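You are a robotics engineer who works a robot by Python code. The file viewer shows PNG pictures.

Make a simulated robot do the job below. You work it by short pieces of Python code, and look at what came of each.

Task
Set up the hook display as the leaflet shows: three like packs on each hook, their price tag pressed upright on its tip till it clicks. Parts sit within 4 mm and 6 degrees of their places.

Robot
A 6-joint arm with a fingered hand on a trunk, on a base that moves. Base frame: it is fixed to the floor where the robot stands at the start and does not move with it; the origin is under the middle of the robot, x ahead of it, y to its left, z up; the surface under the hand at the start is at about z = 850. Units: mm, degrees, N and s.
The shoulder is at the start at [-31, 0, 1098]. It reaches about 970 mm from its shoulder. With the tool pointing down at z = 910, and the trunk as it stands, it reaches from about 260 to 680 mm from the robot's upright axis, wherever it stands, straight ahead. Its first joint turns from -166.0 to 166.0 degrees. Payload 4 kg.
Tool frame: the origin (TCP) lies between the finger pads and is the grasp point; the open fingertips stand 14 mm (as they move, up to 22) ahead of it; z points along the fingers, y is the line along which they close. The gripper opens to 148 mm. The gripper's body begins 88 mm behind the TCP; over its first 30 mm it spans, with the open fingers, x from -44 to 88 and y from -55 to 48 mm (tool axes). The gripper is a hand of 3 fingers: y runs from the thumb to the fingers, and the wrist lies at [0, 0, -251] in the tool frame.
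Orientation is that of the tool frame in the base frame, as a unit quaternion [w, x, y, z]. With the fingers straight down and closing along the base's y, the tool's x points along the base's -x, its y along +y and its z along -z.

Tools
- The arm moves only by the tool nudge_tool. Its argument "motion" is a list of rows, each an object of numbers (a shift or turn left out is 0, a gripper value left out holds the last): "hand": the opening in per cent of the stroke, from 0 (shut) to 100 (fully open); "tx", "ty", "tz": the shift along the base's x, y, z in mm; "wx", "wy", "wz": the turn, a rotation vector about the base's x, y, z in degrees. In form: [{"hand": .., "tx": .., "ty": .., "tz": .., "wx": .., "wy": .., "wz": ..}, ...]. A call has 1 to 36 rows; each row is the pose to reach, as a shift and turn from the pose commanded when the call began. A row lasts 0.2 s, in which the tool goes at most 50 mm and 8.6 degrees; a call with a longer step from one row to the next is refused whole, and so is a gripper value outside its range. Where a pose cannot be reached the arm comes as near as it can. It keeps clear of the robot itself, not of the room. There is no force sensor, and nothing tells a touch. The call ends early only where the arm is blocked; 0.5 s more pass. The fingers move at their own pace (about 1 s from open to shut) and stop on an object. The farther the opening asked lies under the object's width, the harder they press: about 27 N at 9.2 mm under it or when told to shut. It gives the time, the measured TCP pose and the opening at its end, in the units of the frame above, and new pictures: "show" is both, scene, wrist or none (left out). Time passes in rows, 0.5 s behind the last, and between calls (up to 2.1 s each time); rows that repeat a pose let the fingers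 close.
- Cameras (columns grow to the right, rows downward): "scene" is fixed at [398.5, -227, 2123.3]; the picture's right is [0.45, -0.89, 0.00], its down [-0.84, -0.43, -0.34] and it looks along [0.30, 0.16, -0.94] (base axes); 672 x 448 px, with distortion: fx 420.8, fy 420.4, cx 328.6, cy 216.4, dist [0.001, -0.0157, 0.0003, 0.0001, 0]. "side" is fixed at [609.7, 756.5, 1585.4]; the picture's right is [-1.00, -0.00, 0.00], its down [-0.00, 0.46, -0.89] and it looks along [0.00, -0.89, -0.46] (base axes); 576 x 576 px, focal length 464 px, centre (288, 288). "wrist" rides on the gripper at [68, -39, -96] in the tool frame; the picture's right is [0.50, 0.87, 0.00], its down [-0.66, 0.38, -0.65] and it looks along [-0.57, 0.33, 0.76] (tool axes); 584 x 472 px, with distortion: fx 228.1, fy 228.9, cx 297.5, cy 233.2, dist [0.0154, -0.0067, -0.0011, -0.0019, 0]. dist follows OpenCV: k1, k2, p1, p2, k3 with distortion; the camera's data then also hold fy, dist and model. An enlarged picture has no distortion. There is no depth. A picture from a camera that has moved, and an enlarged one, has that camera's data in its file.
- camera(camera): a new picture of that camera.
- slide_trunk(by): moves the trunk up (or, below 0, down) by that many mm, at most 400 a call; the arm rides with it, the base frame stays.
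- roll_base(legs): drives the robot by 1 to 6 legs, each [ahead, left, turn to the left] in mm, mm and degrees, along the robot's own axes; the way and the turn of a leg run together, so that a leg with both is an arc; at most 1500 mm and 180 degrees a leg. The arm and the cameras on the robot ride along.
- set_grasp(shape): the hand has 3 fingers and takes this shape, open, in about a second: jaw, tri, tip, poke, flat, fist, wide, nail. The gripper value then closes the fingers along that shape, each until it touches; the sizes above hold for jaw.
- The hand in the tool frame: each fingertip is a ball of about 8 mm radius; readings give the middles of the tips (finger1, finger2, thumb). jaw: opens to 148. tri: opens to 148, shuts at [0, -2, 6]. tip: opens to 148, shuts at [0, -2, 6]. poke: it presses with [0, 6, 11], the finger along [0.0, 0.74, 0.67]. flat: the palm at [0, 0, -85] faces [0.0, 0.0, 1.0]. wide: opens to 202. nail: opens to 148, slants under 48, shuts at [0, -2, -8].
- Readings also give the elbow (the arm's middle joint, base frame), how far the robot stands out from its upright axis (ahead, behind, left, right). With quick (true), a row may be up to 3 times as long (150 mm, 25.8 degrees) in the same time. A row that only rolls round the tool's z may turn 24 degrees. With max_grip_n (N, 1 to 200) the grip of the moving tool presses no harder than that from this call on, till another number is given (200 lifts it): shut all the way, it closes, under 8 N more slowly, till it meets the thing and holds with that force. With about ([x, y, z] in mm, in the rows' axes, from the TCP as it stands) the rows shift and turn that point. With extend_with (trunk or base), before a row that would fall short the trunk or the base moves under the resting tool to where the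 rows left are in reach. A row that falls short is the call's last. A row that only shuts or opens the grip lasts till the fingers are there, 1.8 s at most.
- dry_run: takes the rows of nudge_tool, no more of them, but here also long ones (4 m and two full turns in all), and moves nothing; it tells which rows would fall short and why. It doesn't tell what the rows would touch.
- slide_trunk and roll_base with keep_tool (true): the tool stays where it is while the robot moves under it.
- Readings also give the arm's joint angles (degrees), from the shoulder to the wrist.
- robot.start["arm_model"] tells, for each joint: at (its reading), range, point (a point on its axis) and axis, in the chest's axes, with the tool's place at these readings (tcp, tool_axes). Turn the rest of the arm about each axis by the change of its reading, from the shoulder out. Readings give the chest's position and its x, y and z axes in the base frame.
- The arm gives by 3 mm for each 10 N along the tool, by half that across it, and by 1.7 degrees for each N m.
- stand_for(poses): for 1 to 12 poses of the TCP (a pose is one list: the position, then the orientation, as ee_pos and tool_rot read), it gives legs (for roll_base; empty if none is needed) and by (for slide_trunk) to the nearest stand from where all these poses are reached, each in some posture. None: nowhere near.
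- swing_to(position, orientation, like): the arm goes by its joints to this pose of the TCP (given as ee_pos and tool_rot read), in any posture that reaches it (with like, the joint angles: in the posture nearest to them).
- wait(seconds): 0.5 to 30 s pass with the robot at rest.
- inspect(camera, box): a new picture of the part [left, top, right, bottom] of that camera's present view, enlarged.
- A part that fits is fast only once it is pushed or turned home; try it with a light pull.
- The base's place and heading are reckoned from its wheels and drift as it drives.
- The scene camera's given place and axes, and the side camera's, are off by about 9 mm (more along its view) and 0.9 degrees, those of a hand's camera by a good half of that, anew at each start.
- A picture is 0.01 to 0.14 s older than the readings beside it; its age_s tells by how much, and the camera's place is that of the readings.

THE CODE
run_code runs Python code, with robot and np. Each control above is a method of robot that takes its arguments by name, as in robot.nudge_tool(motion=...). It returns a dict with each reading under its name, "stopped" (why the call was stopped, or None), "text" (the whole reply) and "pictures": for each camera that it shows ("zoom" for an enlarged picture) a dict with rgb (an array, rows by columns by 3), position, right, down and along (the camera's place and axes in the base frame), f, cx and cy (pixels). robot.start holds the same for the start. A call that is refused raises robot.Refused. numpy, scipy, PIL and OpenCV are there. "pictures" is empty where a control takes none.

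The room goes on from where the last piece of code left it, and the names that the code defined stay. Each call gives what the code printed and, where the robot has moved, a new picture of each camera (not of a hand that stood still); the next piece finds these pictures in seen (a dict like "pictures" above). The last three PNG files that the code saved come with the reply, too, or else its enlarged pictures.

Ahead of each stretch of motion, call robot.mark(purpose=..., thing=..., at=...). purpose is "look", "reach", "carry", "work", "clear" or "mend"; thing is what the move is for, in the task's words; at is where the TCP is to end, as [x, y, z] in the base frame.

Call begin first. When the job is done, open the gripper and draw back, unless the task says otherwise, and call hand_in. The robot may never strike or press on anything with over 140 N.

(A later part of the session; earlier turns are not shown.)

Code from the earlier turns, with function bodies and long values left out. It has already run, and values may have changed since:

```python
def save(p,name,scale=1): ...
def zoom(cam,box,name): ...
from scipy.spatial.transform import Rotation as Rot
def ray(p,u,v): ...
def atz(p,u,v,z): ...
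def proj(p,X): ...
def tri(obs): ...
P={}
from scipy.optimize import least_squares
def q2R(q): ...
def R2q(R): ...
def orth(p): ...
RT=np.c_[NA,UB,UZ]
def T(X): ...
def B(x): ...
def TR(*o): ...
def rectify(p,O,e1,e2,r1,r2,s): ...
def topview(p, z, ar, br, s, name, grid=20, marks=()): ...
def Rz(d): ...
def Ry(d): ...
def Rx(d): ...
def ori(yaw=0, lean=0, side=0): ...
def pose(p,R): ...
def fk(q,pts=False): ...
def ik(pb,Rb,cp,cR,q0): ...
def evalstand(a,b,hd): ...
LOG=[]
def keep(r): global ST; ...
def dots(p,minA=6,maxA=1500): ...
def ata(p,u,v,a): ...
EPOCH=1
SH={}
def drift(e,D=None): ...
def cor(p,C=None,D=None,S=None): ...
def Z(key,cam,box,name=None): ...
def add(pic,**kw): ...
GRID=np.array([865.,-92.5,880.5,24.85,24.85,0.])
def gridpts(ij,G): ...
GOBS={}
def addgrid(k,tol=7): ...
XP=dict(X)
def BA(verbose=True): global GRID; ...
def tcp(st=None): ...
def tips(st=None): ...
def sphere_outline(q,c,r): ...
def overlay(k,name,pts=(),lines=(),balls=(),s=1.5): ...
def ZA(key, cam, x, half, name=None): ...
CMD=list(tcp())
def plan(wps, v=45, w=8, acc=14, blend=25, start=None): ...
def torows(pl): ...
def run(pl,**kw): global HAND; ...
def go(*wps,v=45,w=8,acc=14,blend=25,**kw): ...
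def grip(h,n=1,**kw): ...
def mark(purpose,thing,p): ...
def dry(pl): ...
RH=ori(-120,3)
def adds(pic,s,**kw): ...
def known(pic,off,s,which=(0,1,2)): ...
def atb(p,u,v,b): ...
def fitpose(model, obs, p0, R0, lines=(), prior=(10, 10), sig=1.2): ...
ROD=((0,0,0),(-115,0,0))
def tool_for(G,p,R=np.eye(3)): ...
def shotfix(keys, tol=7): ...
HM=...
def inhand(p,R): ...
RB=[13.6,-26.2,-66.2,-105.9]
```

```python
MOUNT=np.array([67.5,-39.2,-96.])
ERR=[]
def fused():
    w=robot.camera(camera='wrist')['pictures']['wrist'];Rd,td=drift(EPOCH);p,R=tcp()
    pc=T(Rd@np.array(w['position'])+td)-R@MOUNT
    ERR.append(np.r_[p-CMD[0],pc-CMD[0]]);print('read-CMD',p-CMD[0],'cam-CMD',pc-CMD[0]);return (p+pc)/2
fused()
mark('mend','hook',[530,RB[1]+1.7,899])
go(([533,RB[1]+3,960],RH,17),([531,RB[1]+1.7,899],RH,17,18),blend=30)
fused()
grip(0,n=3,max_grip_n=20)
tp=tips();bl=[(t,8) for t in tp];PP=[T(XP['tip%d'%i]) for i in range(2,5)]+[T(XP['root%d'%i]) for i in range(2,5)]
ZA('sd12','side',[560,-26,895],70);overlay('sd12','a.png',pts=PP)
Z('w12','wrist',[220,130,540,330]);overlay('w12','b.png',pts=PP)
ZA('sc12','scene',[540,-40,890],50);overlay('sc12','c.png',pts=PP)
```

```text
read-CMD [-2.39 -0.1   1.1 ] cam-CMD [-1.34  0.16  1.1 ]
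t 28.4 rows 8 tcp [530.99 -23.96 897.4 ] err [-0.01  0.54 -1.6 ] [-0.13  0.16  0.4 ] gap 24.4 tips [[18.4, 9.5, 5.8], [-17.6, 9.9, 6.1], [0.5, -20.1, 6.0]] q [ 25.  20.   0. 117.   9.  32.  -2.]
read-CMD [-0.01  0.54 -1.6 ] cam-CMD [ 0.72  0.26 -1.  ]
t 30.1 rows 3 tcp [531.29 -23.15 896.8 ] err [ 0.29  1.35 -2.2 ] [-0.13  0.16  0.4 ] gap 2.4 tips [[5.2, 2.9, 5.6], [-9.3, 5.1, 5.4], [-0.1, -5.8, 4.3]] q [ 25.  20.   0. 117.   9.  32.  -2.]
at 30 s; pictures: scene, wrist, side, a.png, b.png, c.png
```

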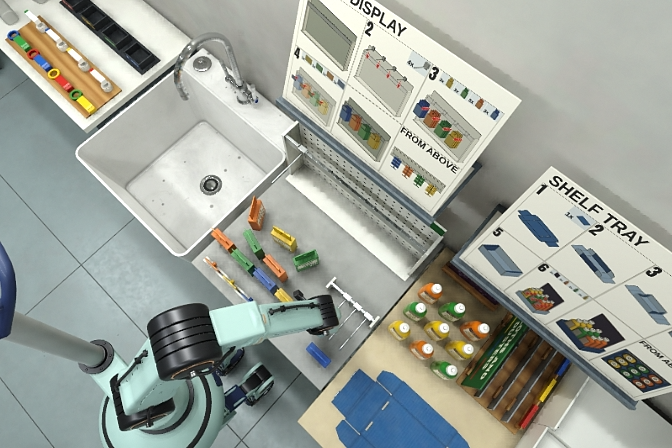

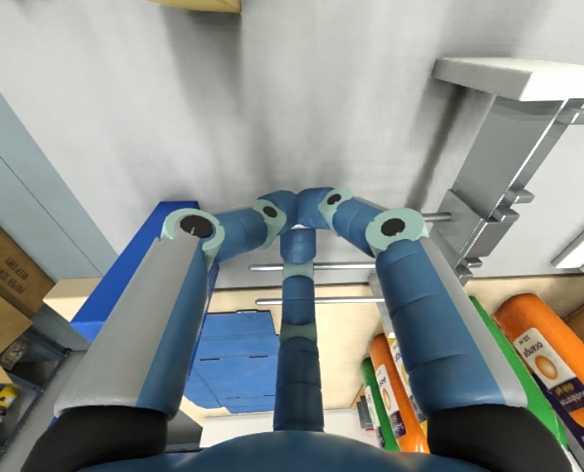

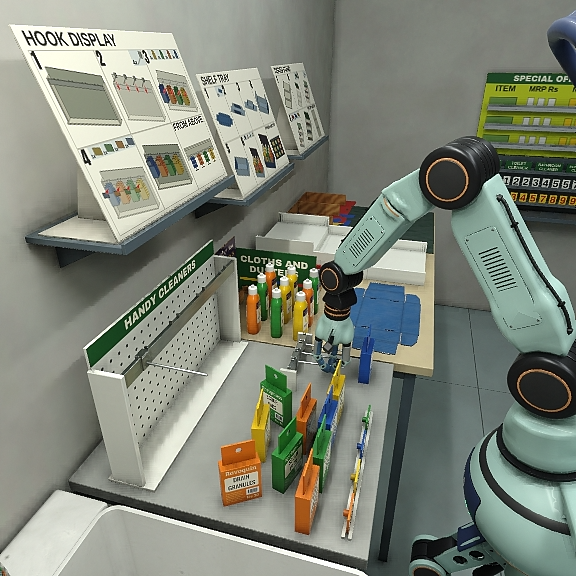

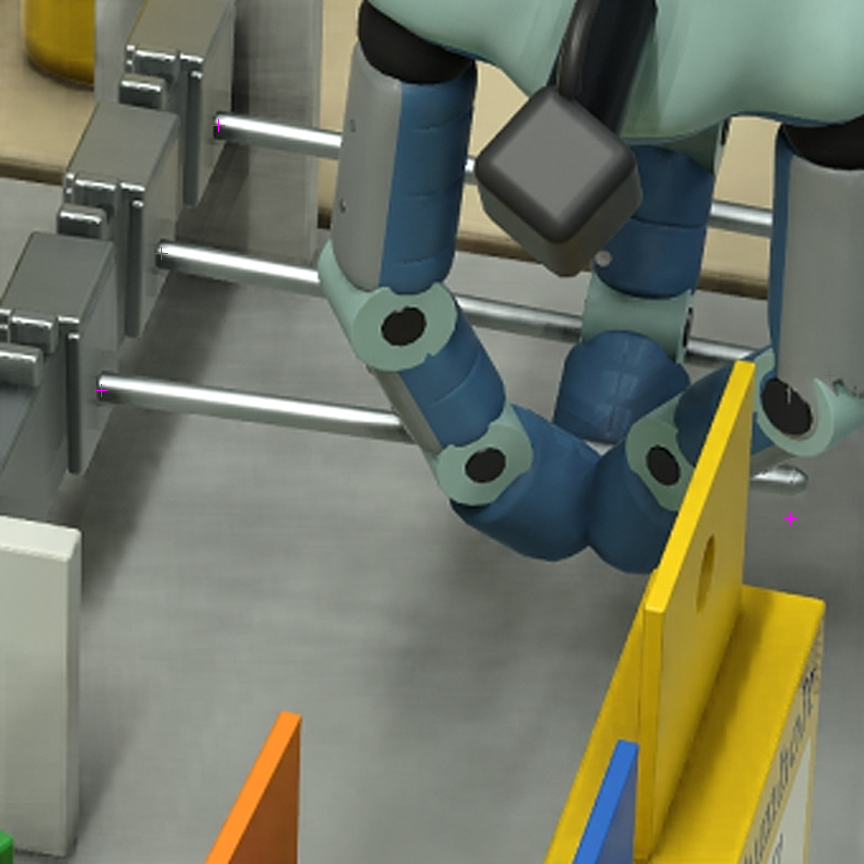

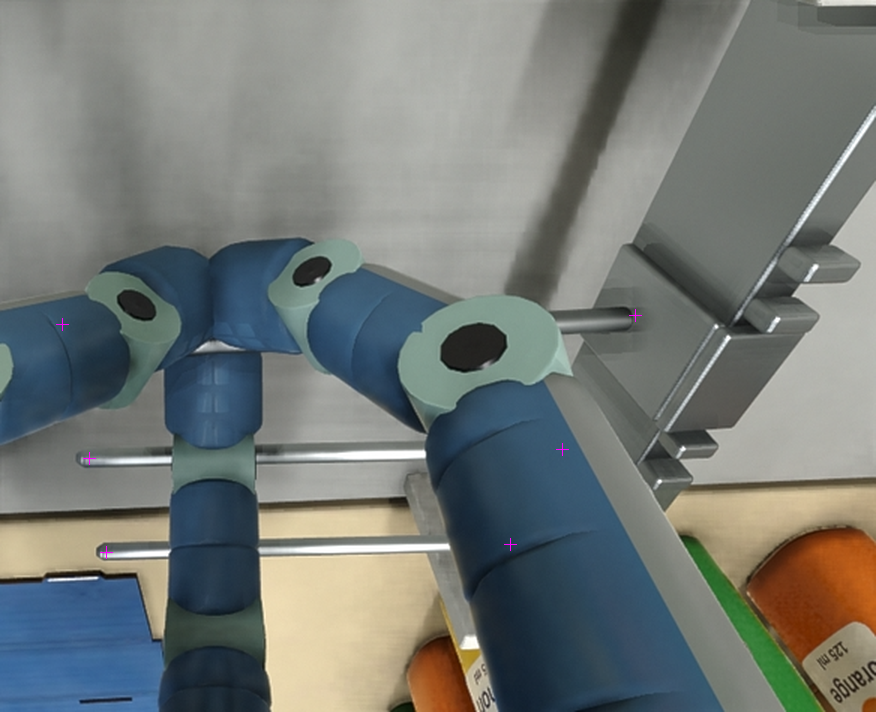

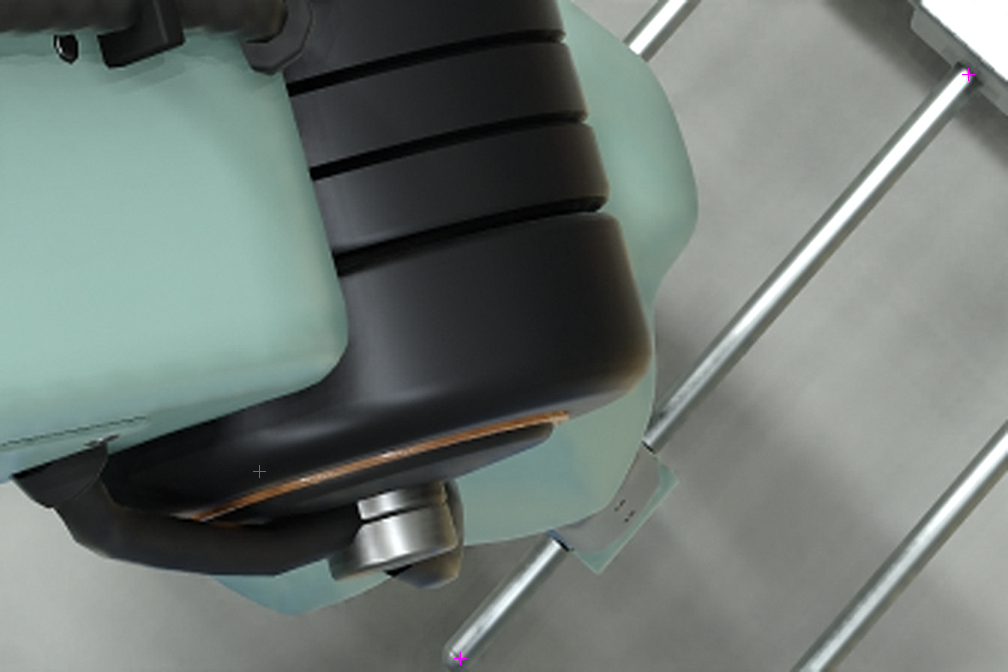

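```python
mark('mend','hook',[531,RB[1]+1.2,903])
p=np.array([531,RB[1]+1.2,903])
run([(CMD[0].copy(),RH,12.),(p,RH,12.),(p,RH,12.)])
fused()
grip(0,n=3,max_grip_n=20)
ZA('sd13','side',[560,-26,895],70);overlay('sd13','a.png',pts=PP)
Z('w13','wrist',[220,130,540,330]);overlay('w13','b.png',pts=PP)
```

```text
t 31.5 rows 3 tcp [531.13 -23.71 903.  ] err [0.13 1.29 0.  ] [-0.22  0.09  0.39] gap 18.9 tips [[14.8, 7.5, 6.2], [-14.7, 9.3, 5.8], [-0.4, -17.2, 5.9]] q [ 25.  20.   0. 117.   9.  33.  -2.]
read-CMD [0.13 1.29 0.  ] cam-CMD [ 0.73 -0.14  1.73]
t 33.0 rows 3 tcp [530.34 -24.24 905.1 ] err [-0.66  0.76  2.1 ] [-0.22  0.09  0.39] gap 0.0 tips [[6.3, 3.1, 8.1], [-4.7, 3.1, 5.4], [0.3, -6.1, 7.0]] q [ 25.  19.   0. 117.   9.  33.  -2.]
at 33 s; pictures: scene, wrist, side, a.png, b.png
```

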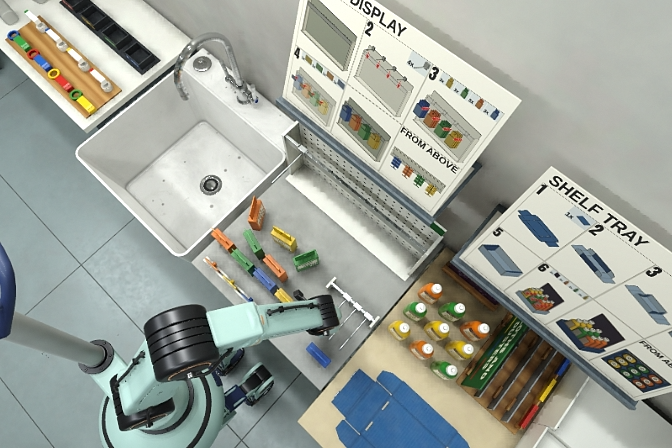

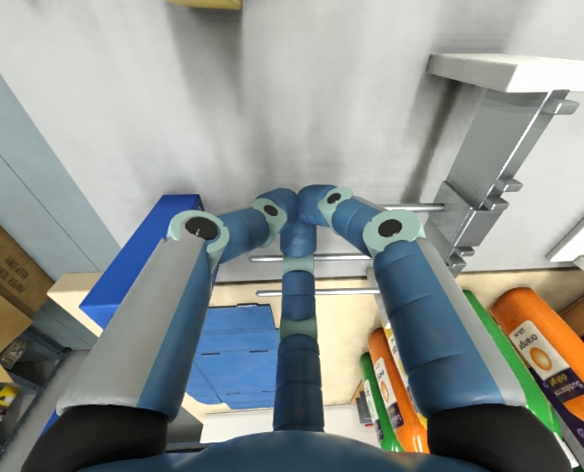

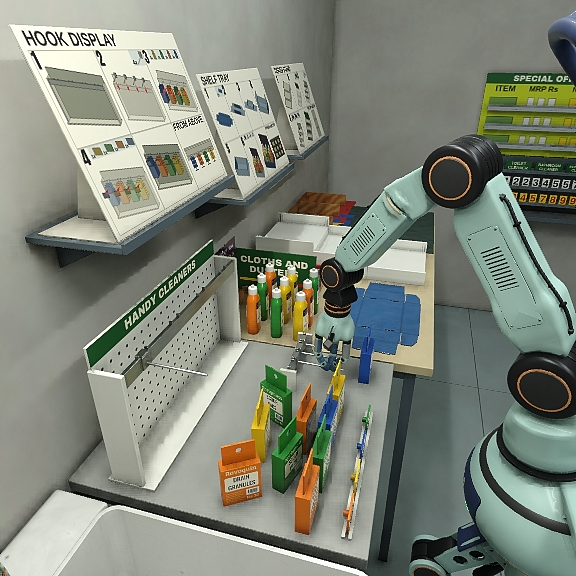

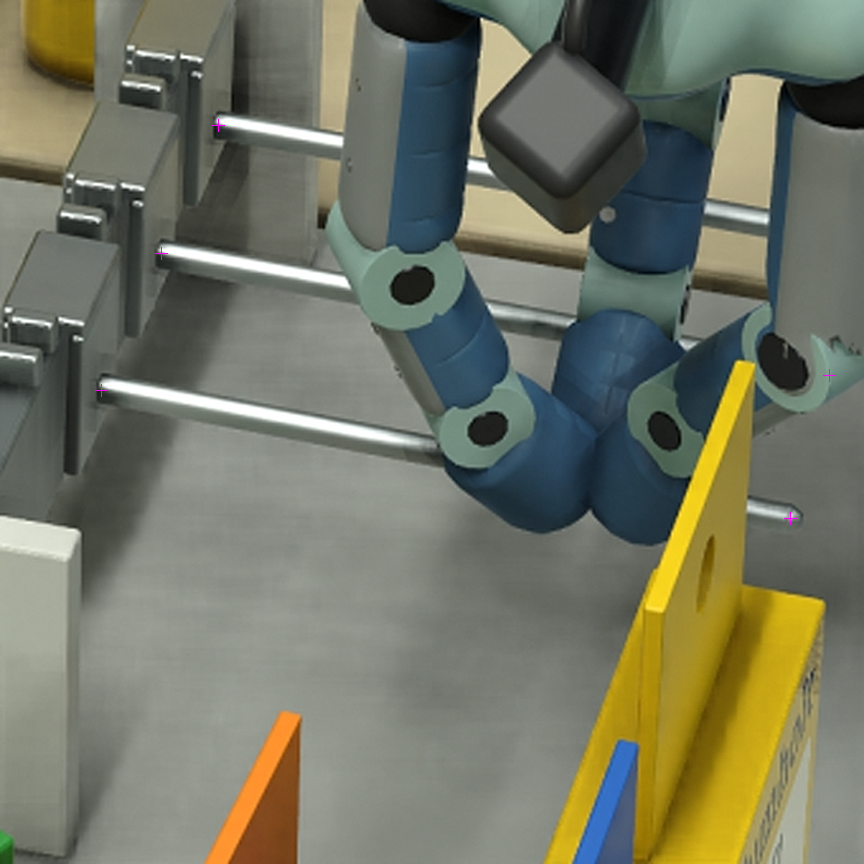

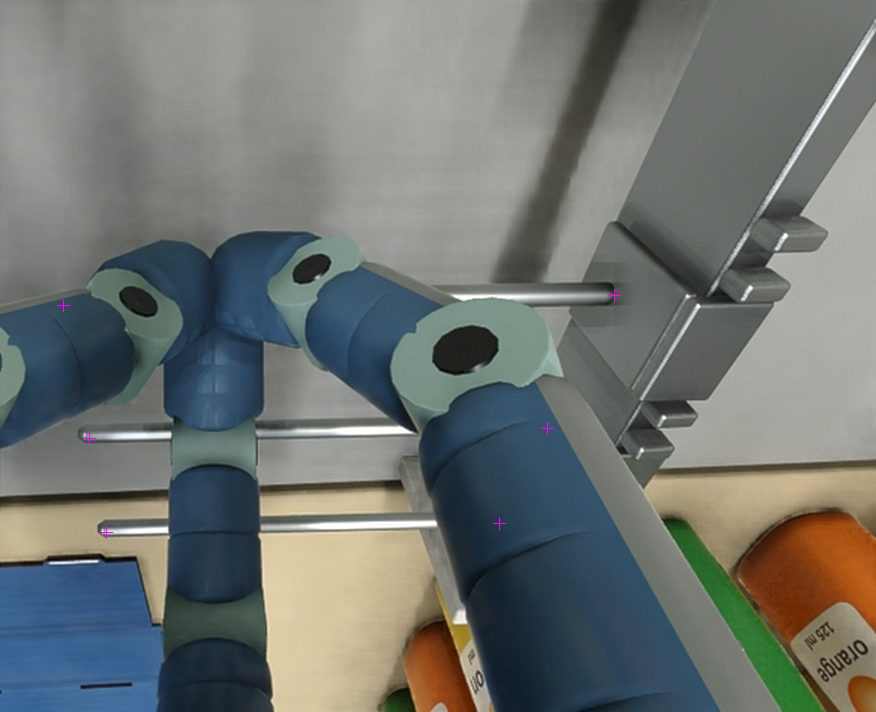

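```python
p=np.array([531,RB[1]+1.2,900.7])
mark('mend','hook',p)
run([(CMD[0].copy(),RH,12.),(p,RH,12.),(p,RH,12.)])
fused()
grip(0,n=3,max_grip_n=20)
ZA('sd14','side',[560,-26,895],70);overlay('sd14','a.png',pts=PP)
Z('w14','wrist',[220,130,540,330]);overlay('w14','b.png',pts=PP)
```

```text
t 34.4 rows 3 tcp [530.13 -23.47 901.  ] err [-0.87  1.53  0.3 ] [-0.22  0.09  0.39] gap 18.1 tips [[14.8, 8.2, 5.6], [-15.5, 7.8, 5.6], [0.5, -17.1, 5.5]] q [ 25.  20.   0. 117.   9.  33.  -2.]
read-CMD [-0.87  1.53  0.3 ] cam-CMD [ 0.48 -0.    1.63]
t 35.9 rows 3 tcp [530.25 -23.54 901.5 ] err [-0.75  1.46  0.8 ] [-0.11  0.32  0.4 ] gap 0.4 tips [[5.9, 1.7, 5.2], [-3.9, 2.9, 3.8], [0.4, -5.6, 5.3]] q [ 25.  20.   0. 117.   9.  33.  -2.]
at 36 s; pictures: scene, wrist, side, a.png, b.png
```

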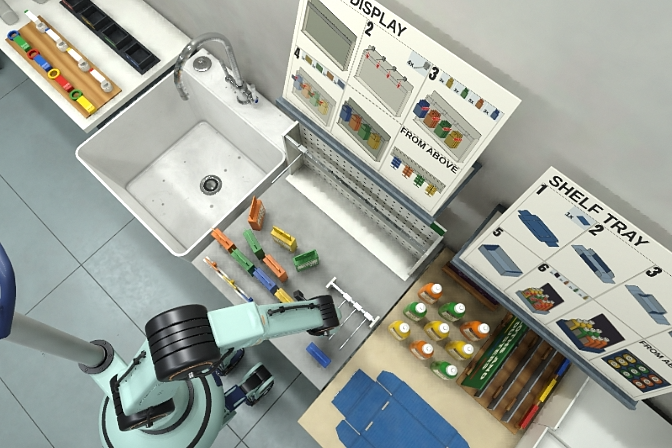

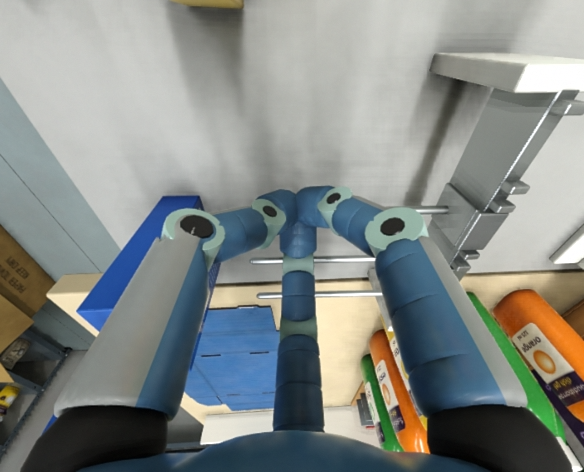

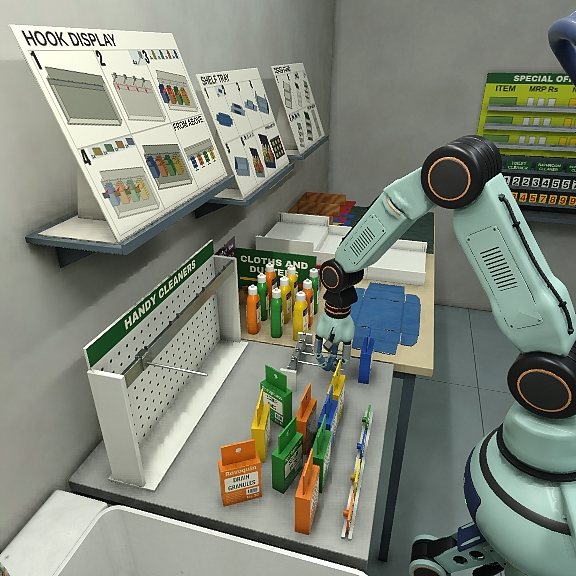

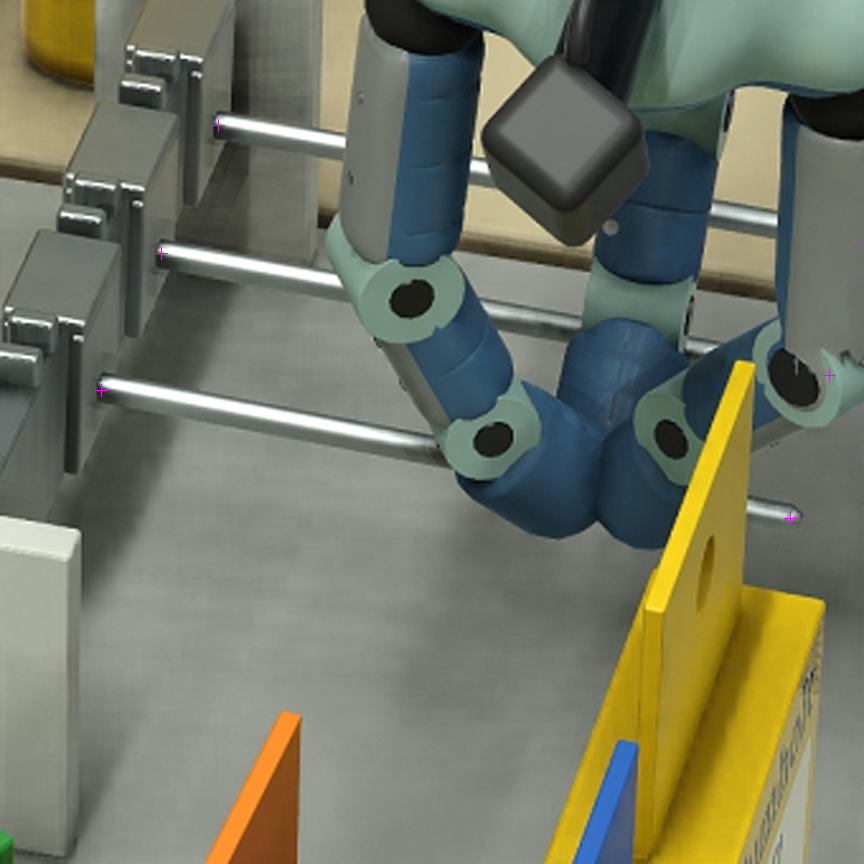

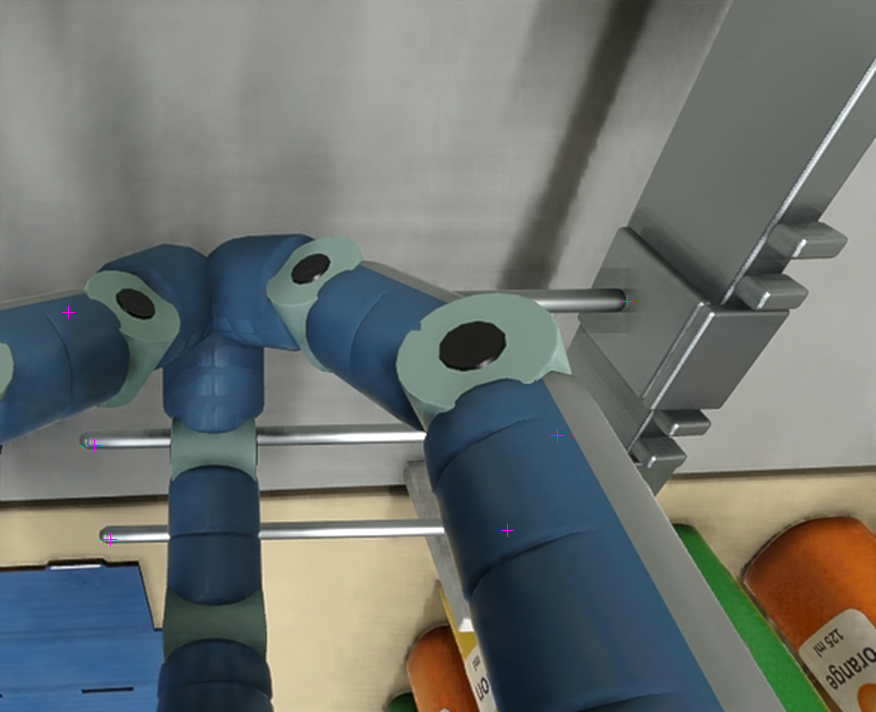

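```python
mark('carry','hook',[724,196,1104])
go((CMD[0]+[0,0,9],RH,0),v=4)
ZA('sd15','side',[560,-26,895],70);overlay('sd15','a.png',pts=PP)
Z('w15','wrist',[220,130,540,330]);overlay('w15','b.png',pts=PP)
```

```text
t 37.0 rows 3 tcp [530.42 -24.53 910.7 ] err [-0.58  0.47  1.  ] [-0.29  0.18  0.39] gap 0.4 tips [[5.9, 1.7, 5.2], [-5.5, 2.7, 5.8], [0.4, -5.6, 5.3]] q [ 25.  19.   0. 117.   8.  34.  -2.]
at 37 s; pictures: scene, wrist, side, a.png, b.png
```

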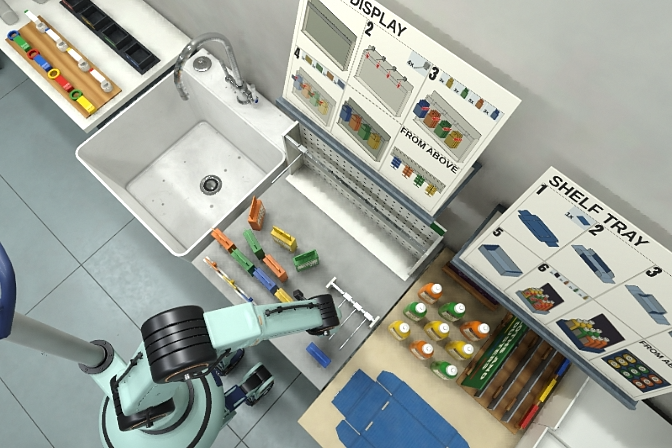

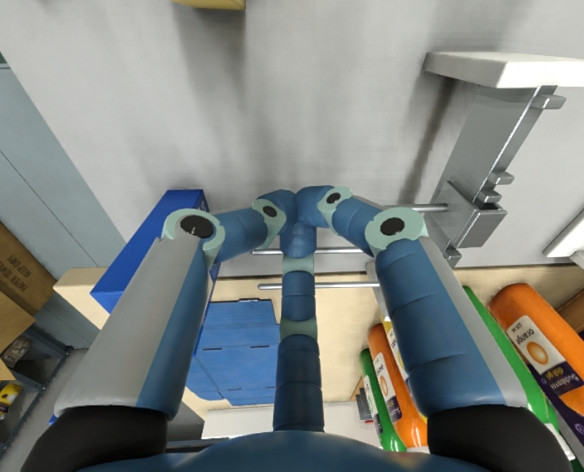

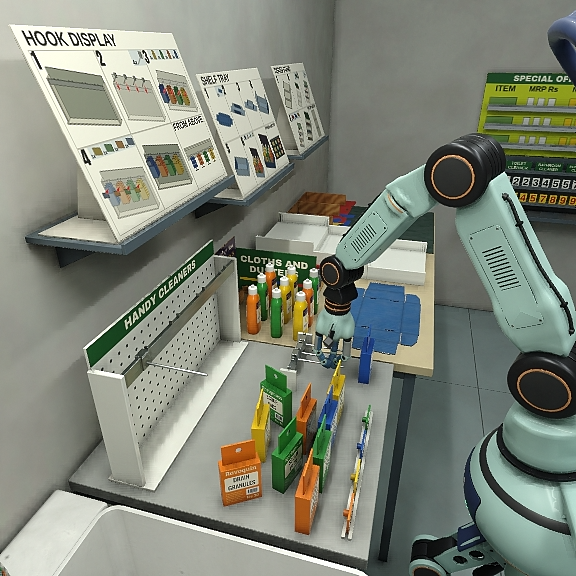

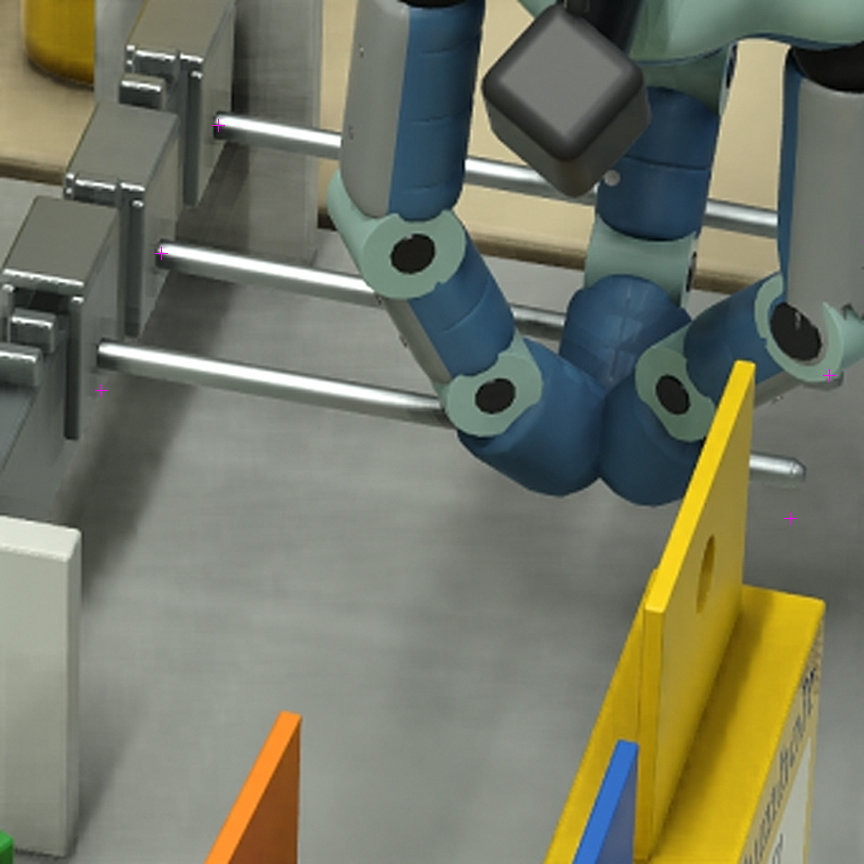

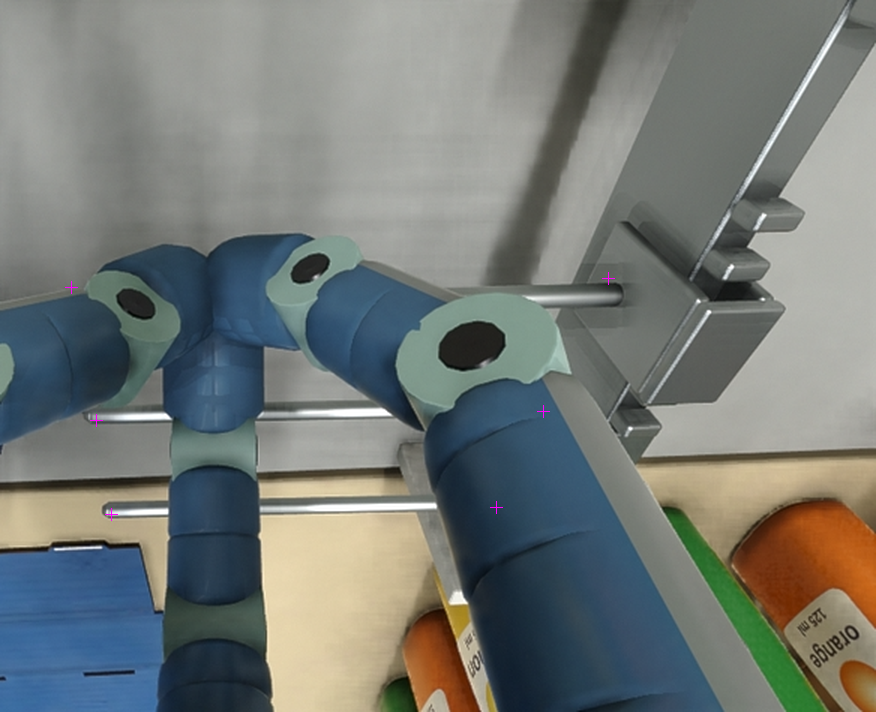

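```python
p,R=CMD
G=inhand(np.array([615.5,-26.3,899.3]),Ry(-0.3));print(G[0])
def carry_hook(b,n):
    pt,Rt=tool_for(G,[803.8,b,1133]);p=CMD[0].copy()
    go((p+[0,0,25],None,0,10),(p+[15,10,120],None,0,30),([pt[0]-45,pt[1]-(pt[1]-p[1])*.15,pt[2]+2],Rt,0),(pt,Rt,0,15),v=35,acc=8,blend=50)
    fused()
    ZA('sd%d'%n,'side',[795,b,1125],40,'a.png')
    Z('w%d'%n,'wrist',[390,120,570,290],'b.png');ZA('sc%d'%n,'scene',[800,b,1125],35,'c.png')
carry_hook(193.5,16)
```

```text
[40.79 73.26 14.81]
t 41.4 rows 20 tcp [ 718.62  195.16 1141.6 ] err [-0.73  0.36 -2.24] [-0.29 -0.12  0.5 ] gap 0.4 tips [[5.9, 1.7, 5.2], [-5.5, 2.7, 5.8], [0.4, -5.6, 5.3]] q [-4. 25.  0. 61. -1. 82. 34.]
read-CMD [-0.73  0.36 -2.24] cam-CMD [ 0.7  -1.99 -0.42]
at 41 s; pictures: scene, wrist, side, a.png, b.png, c.png
```

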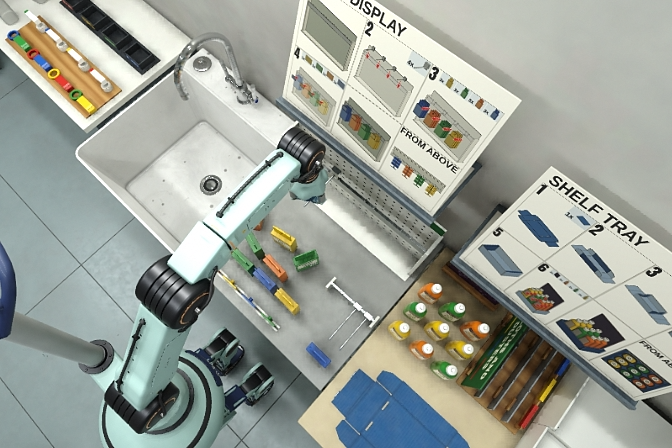

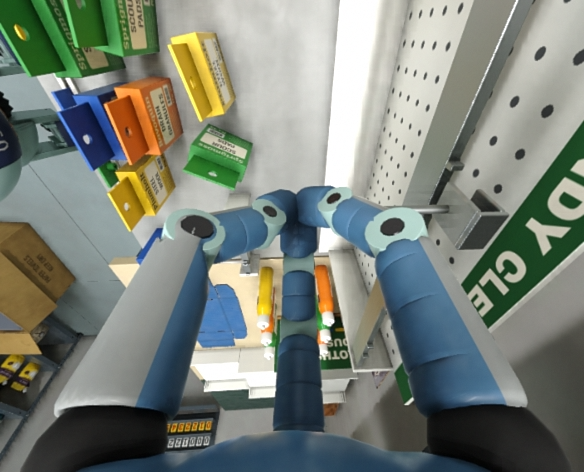

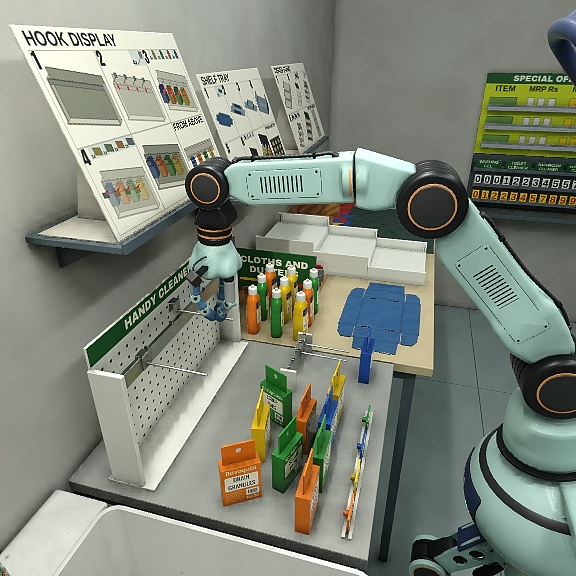

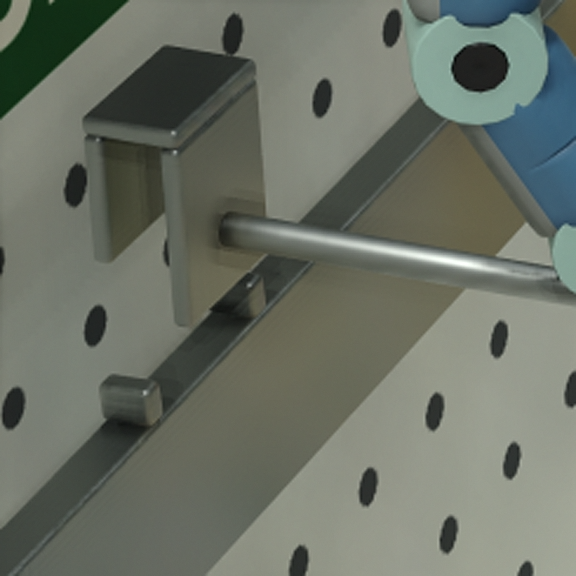

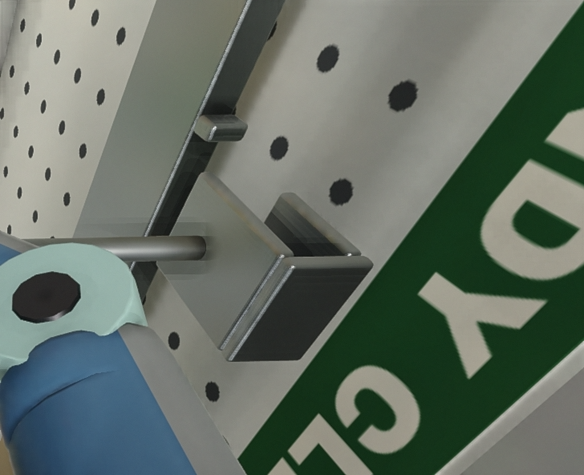

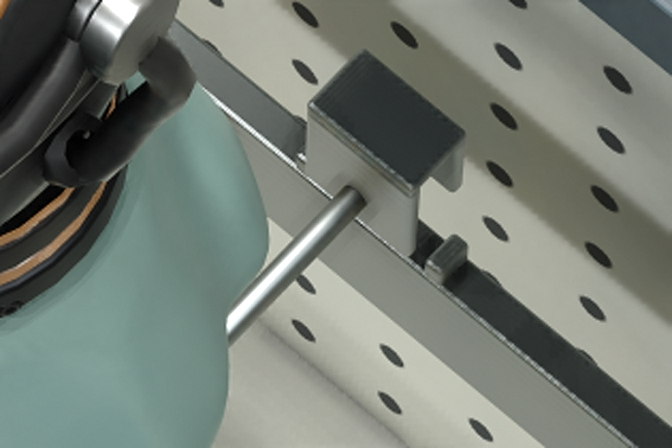

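```python
def fixshot(keys,extra=(),tol=7):
    # refine one wrist shot from pegboard dots and known points (pic,u,v,table xyz)
    s=P[(list(keys)+[e[0] for e in extra])[0]]['shot'];O=[]
    for k in keys:
        addgrid(k,tol);O.append((k,)+GOBS.pop(k))
    def f(x):
        S={s:x};r=[x/[1,1,1,.15,.15,.15]]
        for k,ij,uv in O: r.append(((proj(cor(P[k],None,None,S),gridpts(ij,GRID))-uv)/(.4*np.sqrt(max(1,len(ij)/8)))).ravel())
        for k,u,v,x3 in extra: r.append((proj(cor(P[k],None,None,S),B(x3))[0]-[u+.5,v+.5])/1.2)
        return np.concatenate(r)
    o=least_squares(f,np.zeros(6),loss='soft_l1');SH[s]=o.x;print('shot',o.x,'rms',np.sqrt(np.mean(o.fun**2)))
Z('w16b','wrist',[370,10,584,230]);fixshot(['w16b'],[('w16',229,131,T(XP['p3']))])
obs=dict(root=[('sd16',224,229),('w16',203,248),('sc16',353,196)],FL=[('sd16',173,132),('w16',293,266),('sc16',309,105)],BL=[('sd16',85,122),('w16',372,265),('sc16',366,51)],BR=[('sd16',165,46),('w16',302,359),('sc16',464,134)],FR=[('sd16',253,62),('w16',229,360),('sc16',412,187)],FLb=[('sd16',189,324),('w16',203,173)])
for k,o in obs.items(): print(k,*TR(*o))
hp,hR=fitpose(HM,obs,np.array([804,193,1133.]),np.eye(3),lines=[('sc16',235,324)+ROD,('w16',60,249)+ROD,('sd16',545,280)+ROD])
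```

```text
w16b 35 [-1.47 -0.8 ]
shot [-0.33 -0.13 -1.01 -0.15 -0.06 -0.07] rms 0.4622898553437474
root [ 803.79  192.64 1132.84] [0.43 0.55 0.74]
FL [ 803.53  202.96 1153.5 ] [0.38 0.05 0.36]
BL [ 817.4   202.65 1153.17] [0.23 0.31 0.17]
BR [ 817.24  180.28 1153.19] [0.13 0.37 0.42]
FR [ 803.88  180.1  1152.55] [0.13 0.16 0.05]
FLb [ 804.52  204.15 1123.71] [0.1 0.1]
fit [ 804.15  192.26 1132.95] rot [ 2.32 -2.03  0.96] rms 1.9557699627388876 sd [0.13 0.17 0.13 0.45 0.3  0.4 ]
at 41 s; pictures: 167_zoom.png
```

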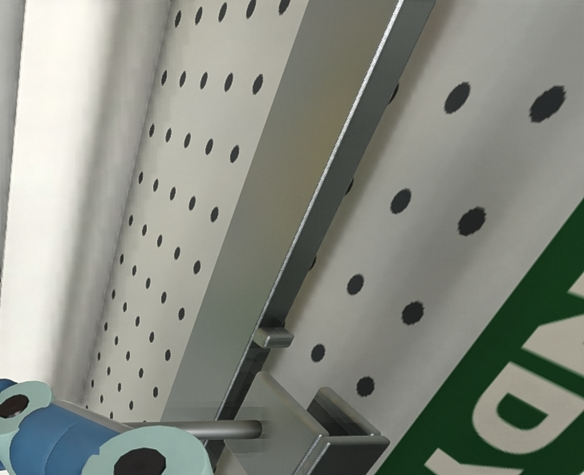

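```python
def lower_hook(hp,hR,b,n,z=1100):
    global G
    G=inhand(hp,Rot.from_rotvec(Rot.from_matrix(hR).as_rotvec()*[1,.8,.8]).as_matrix())
    go(tool_for(G,[804.2,b,1120]),tool_for(G,[805.4,b,1112]),tool_for(G,[805.4,b,z]),v=7,blend=2)
    ZA('sd%d'%n,'side',[800,b,1110],30,'a.png')
    Z('w%d'%n,'wrist',[390,120,570,290],'b.png');ZA('sc%d'%n,'scene',[802,b,1110],30,'c.png')
lower_hook(hp,hR,193.5,17)
```

```text
t 42.6 rows 5 tcp [ 721.03  196.97 1113.4 ] err [ 0.04 -0.69  0.25] [-0.1  -0.08  0.13] gap 0.4 tips [[5.9, 1.7, 5.2], [-5.5, 2.7, 5.8], [0.5, -6.8, 6.0]] q [-5. 27.  0. 62. -4. 81. 36.]
at 43 s; pictures: scene, wrist, side, a.png, b.png, c.png
```

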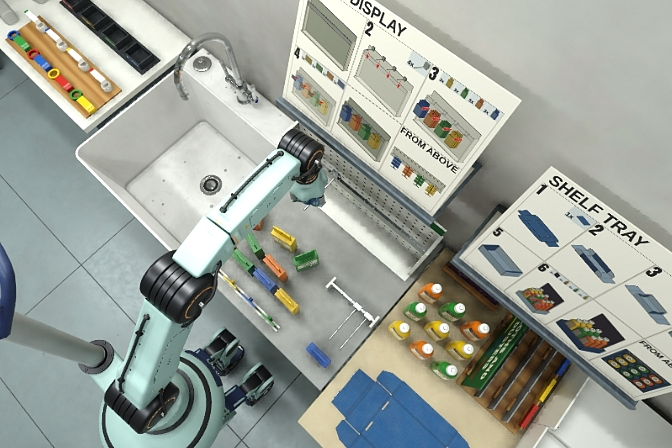

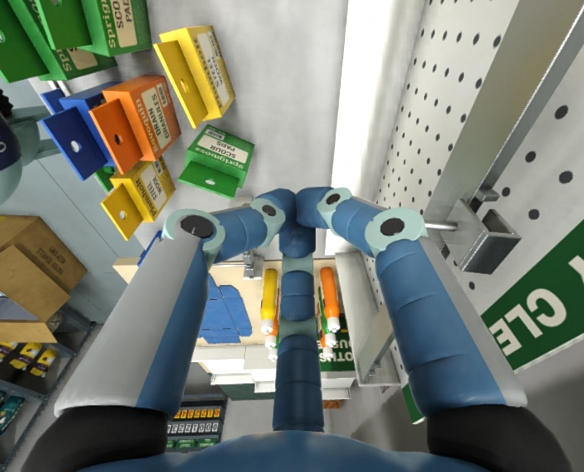

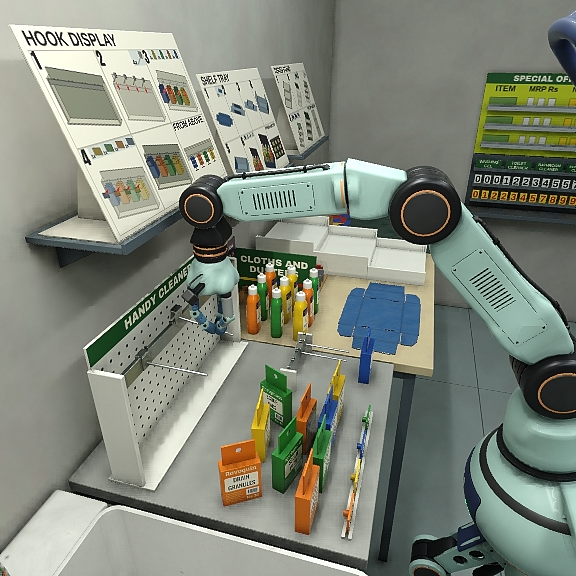

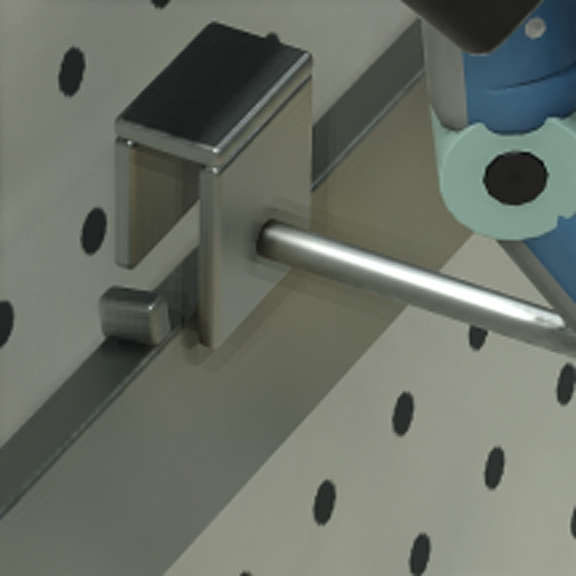

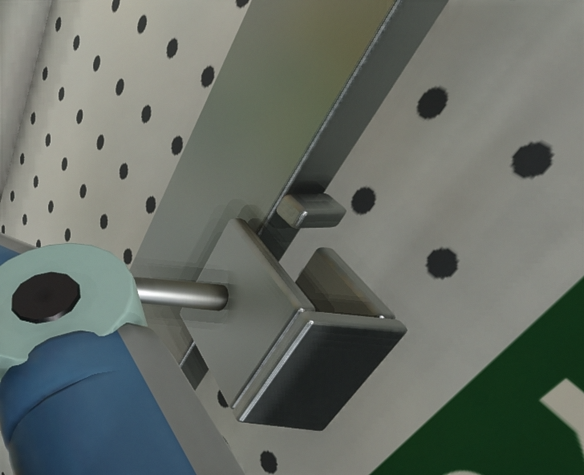

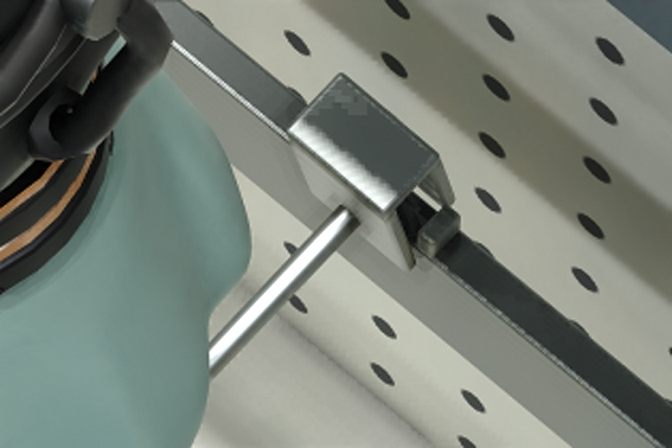

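```python
Z('w17b','wrist',[370,10,584,230]);fixshot(['w17b'],[('w17',322,212,T(XP['p3']))])
obs=dict(root=[('sd17',264,238),('w17',225,297),('sc17',350,213)],FL=[('sd17',217,151),('w17',311,321),('sc17',290,130)],BL=[('sd17',118,120),('w17',406,330),('sc17',342,73)],BR=[('sd17',214,22),('w17',323,429),('sc17',439,156)],FR=[('sd17',310,53),('w17',240,421),('sc17',386,212)],FLb=[('sd17',213,347),('w17',236,218)])
for k,o in obs.items(): print(k,*TR(*o))
hp,hR=fitpose(HM,obs,np.array([804,193,1115.]),Ry(-10),lines=[('sc17',215,360)+ROD,('w17',150,291)+ROD,('sd17',540,328)+ROD])
for k,x in dict(frontbottom=(0,0,-10),frontbottom_in=(2.6,0,-10),backbottom_in=(11.4,0,0),tip=(-115,0,0),grip=(-84,0,0)).items(): print(k,hp+hR@np.array(x))
print(CMD[0],tips(),np.degrees(np.arcsin(CMD[1][0,2])))
# rail edges
for k,u,v in [('sd17',60,461),('sd17',400,98)]: print(ata(P[k],u+.5,v+.5,808.3))
print(atz(cor(P['sc17']),560,356,1109)@RT,atz(cor(P['sc17']),600,348,1109)@RT)
ZA('sd17b','side',[750,193,1110],70,'a.png');Z('sd17c','side',[150,140,260,260],'b.png');Z('sc17c','scene',[265,110,355,210],'c.png')
```

```text
w17b 43 [-0.63 -0.67]
shot [ 0.1  -0.19 -0.27 -0.06 -0.02 -0.07] rms 0.5694581425186236
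root [ 803.55  191.39 1115.46] [0.17 0.28 0.25]
FL [ 801.17  203.46 1134.89] [0.1  0.07 0.06]
BL [ 814.26  203.36 1137.19] [0.11 0.13 0.04]
BR [ 813.46  180.41 1138.48] [0.   0.16 0.17]
FR [ 800.32  180.63 1136.28] [0.17 0.14 0.07]
FLb [ 806.17  202.21 1105.55] [0.06 0.06]
fit [ 803.84  191.15 1115.75] rot [ -2.75 -10.07  -1.43] rms 1.402776381360079 sd [0.11 0.14 0.1  0.38 0.29 0.31]
frontbottom [ 805.58  190.65 1105.92]
frontbottom_in [ 808.14  190.59 1106.38]
backbottom_in [ 815.06  190.91 1117.75]
tip [ 690.64  193.51 1095.59]
grip [ 721.16  192.87 1101.03]
[ 720.99  197.66 1113.15] [[ 725.6   200.96 1108.12]
 [ 720.67  190.62 1107.86]
 [ 715.55  200.6  1107.13]] 1.0607418135936626
[ 808.3   235.38 1108.96]
[ 808.3   146.61 1109.8 ]
[ 809.94  148.28 1109.  ] [ 815.74  144.16 1109.  ]
at 43 s; pictures: a.png, b.png, c.png
```

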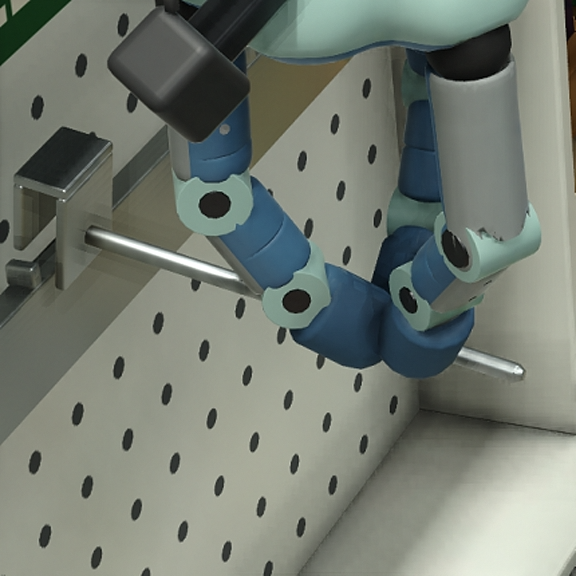

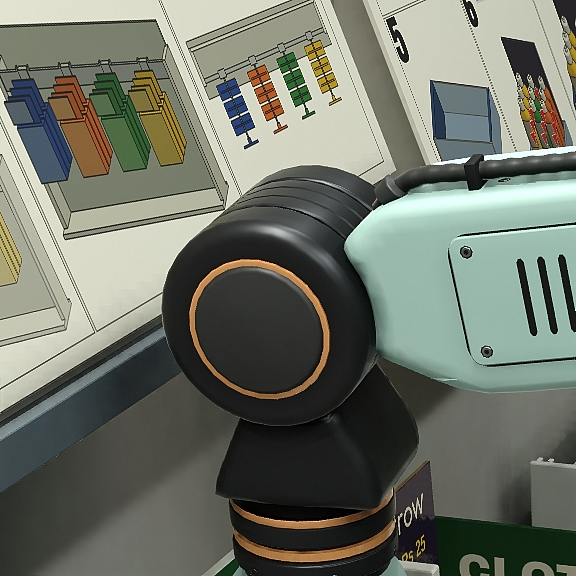

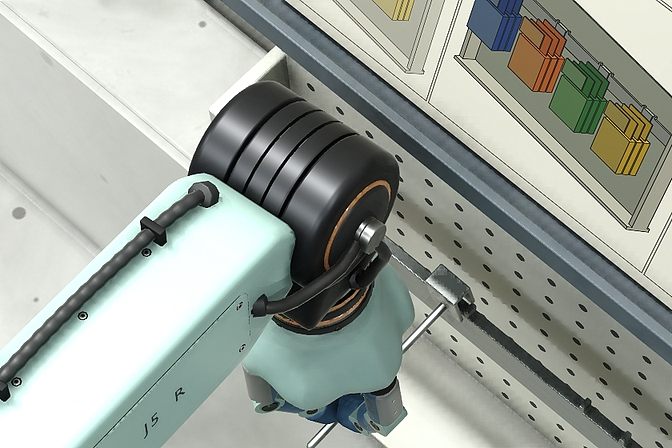

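```python
mark('mend','hook',CMD[0]+[1,0,15])
p=CMD[0].copy()
go((p+[.8,0,3],None),(p+[1.0,0,14.5],None),v=5,blend=1)
ZA('sd18','side',[800,193.5,1115],30,'a.png')
Z('w18','wrist',[390,120,570,290],'b.png');ZA('sc18','scene',[802,193.5,1115],30,'c.png');ZA('sd18t','side',[692,193.5,1112],20)
```

```text
t 43.7 rows 3 tcp [ 720.36  198.65 1126.6 ] err [-1.64  0.99 -1.05] [-0.08  0.08  0.13] gap 0.4 tips [[5.9, 1.7, 5.2], [-5.5, 2.7, 5.8], [0.2, -6.9, 4.8]] q [-6. 28.  0. 60. -3. 83. 36.]
at 44 s; pictures: scene, wrist, side, a.png, b.png, c.png
```

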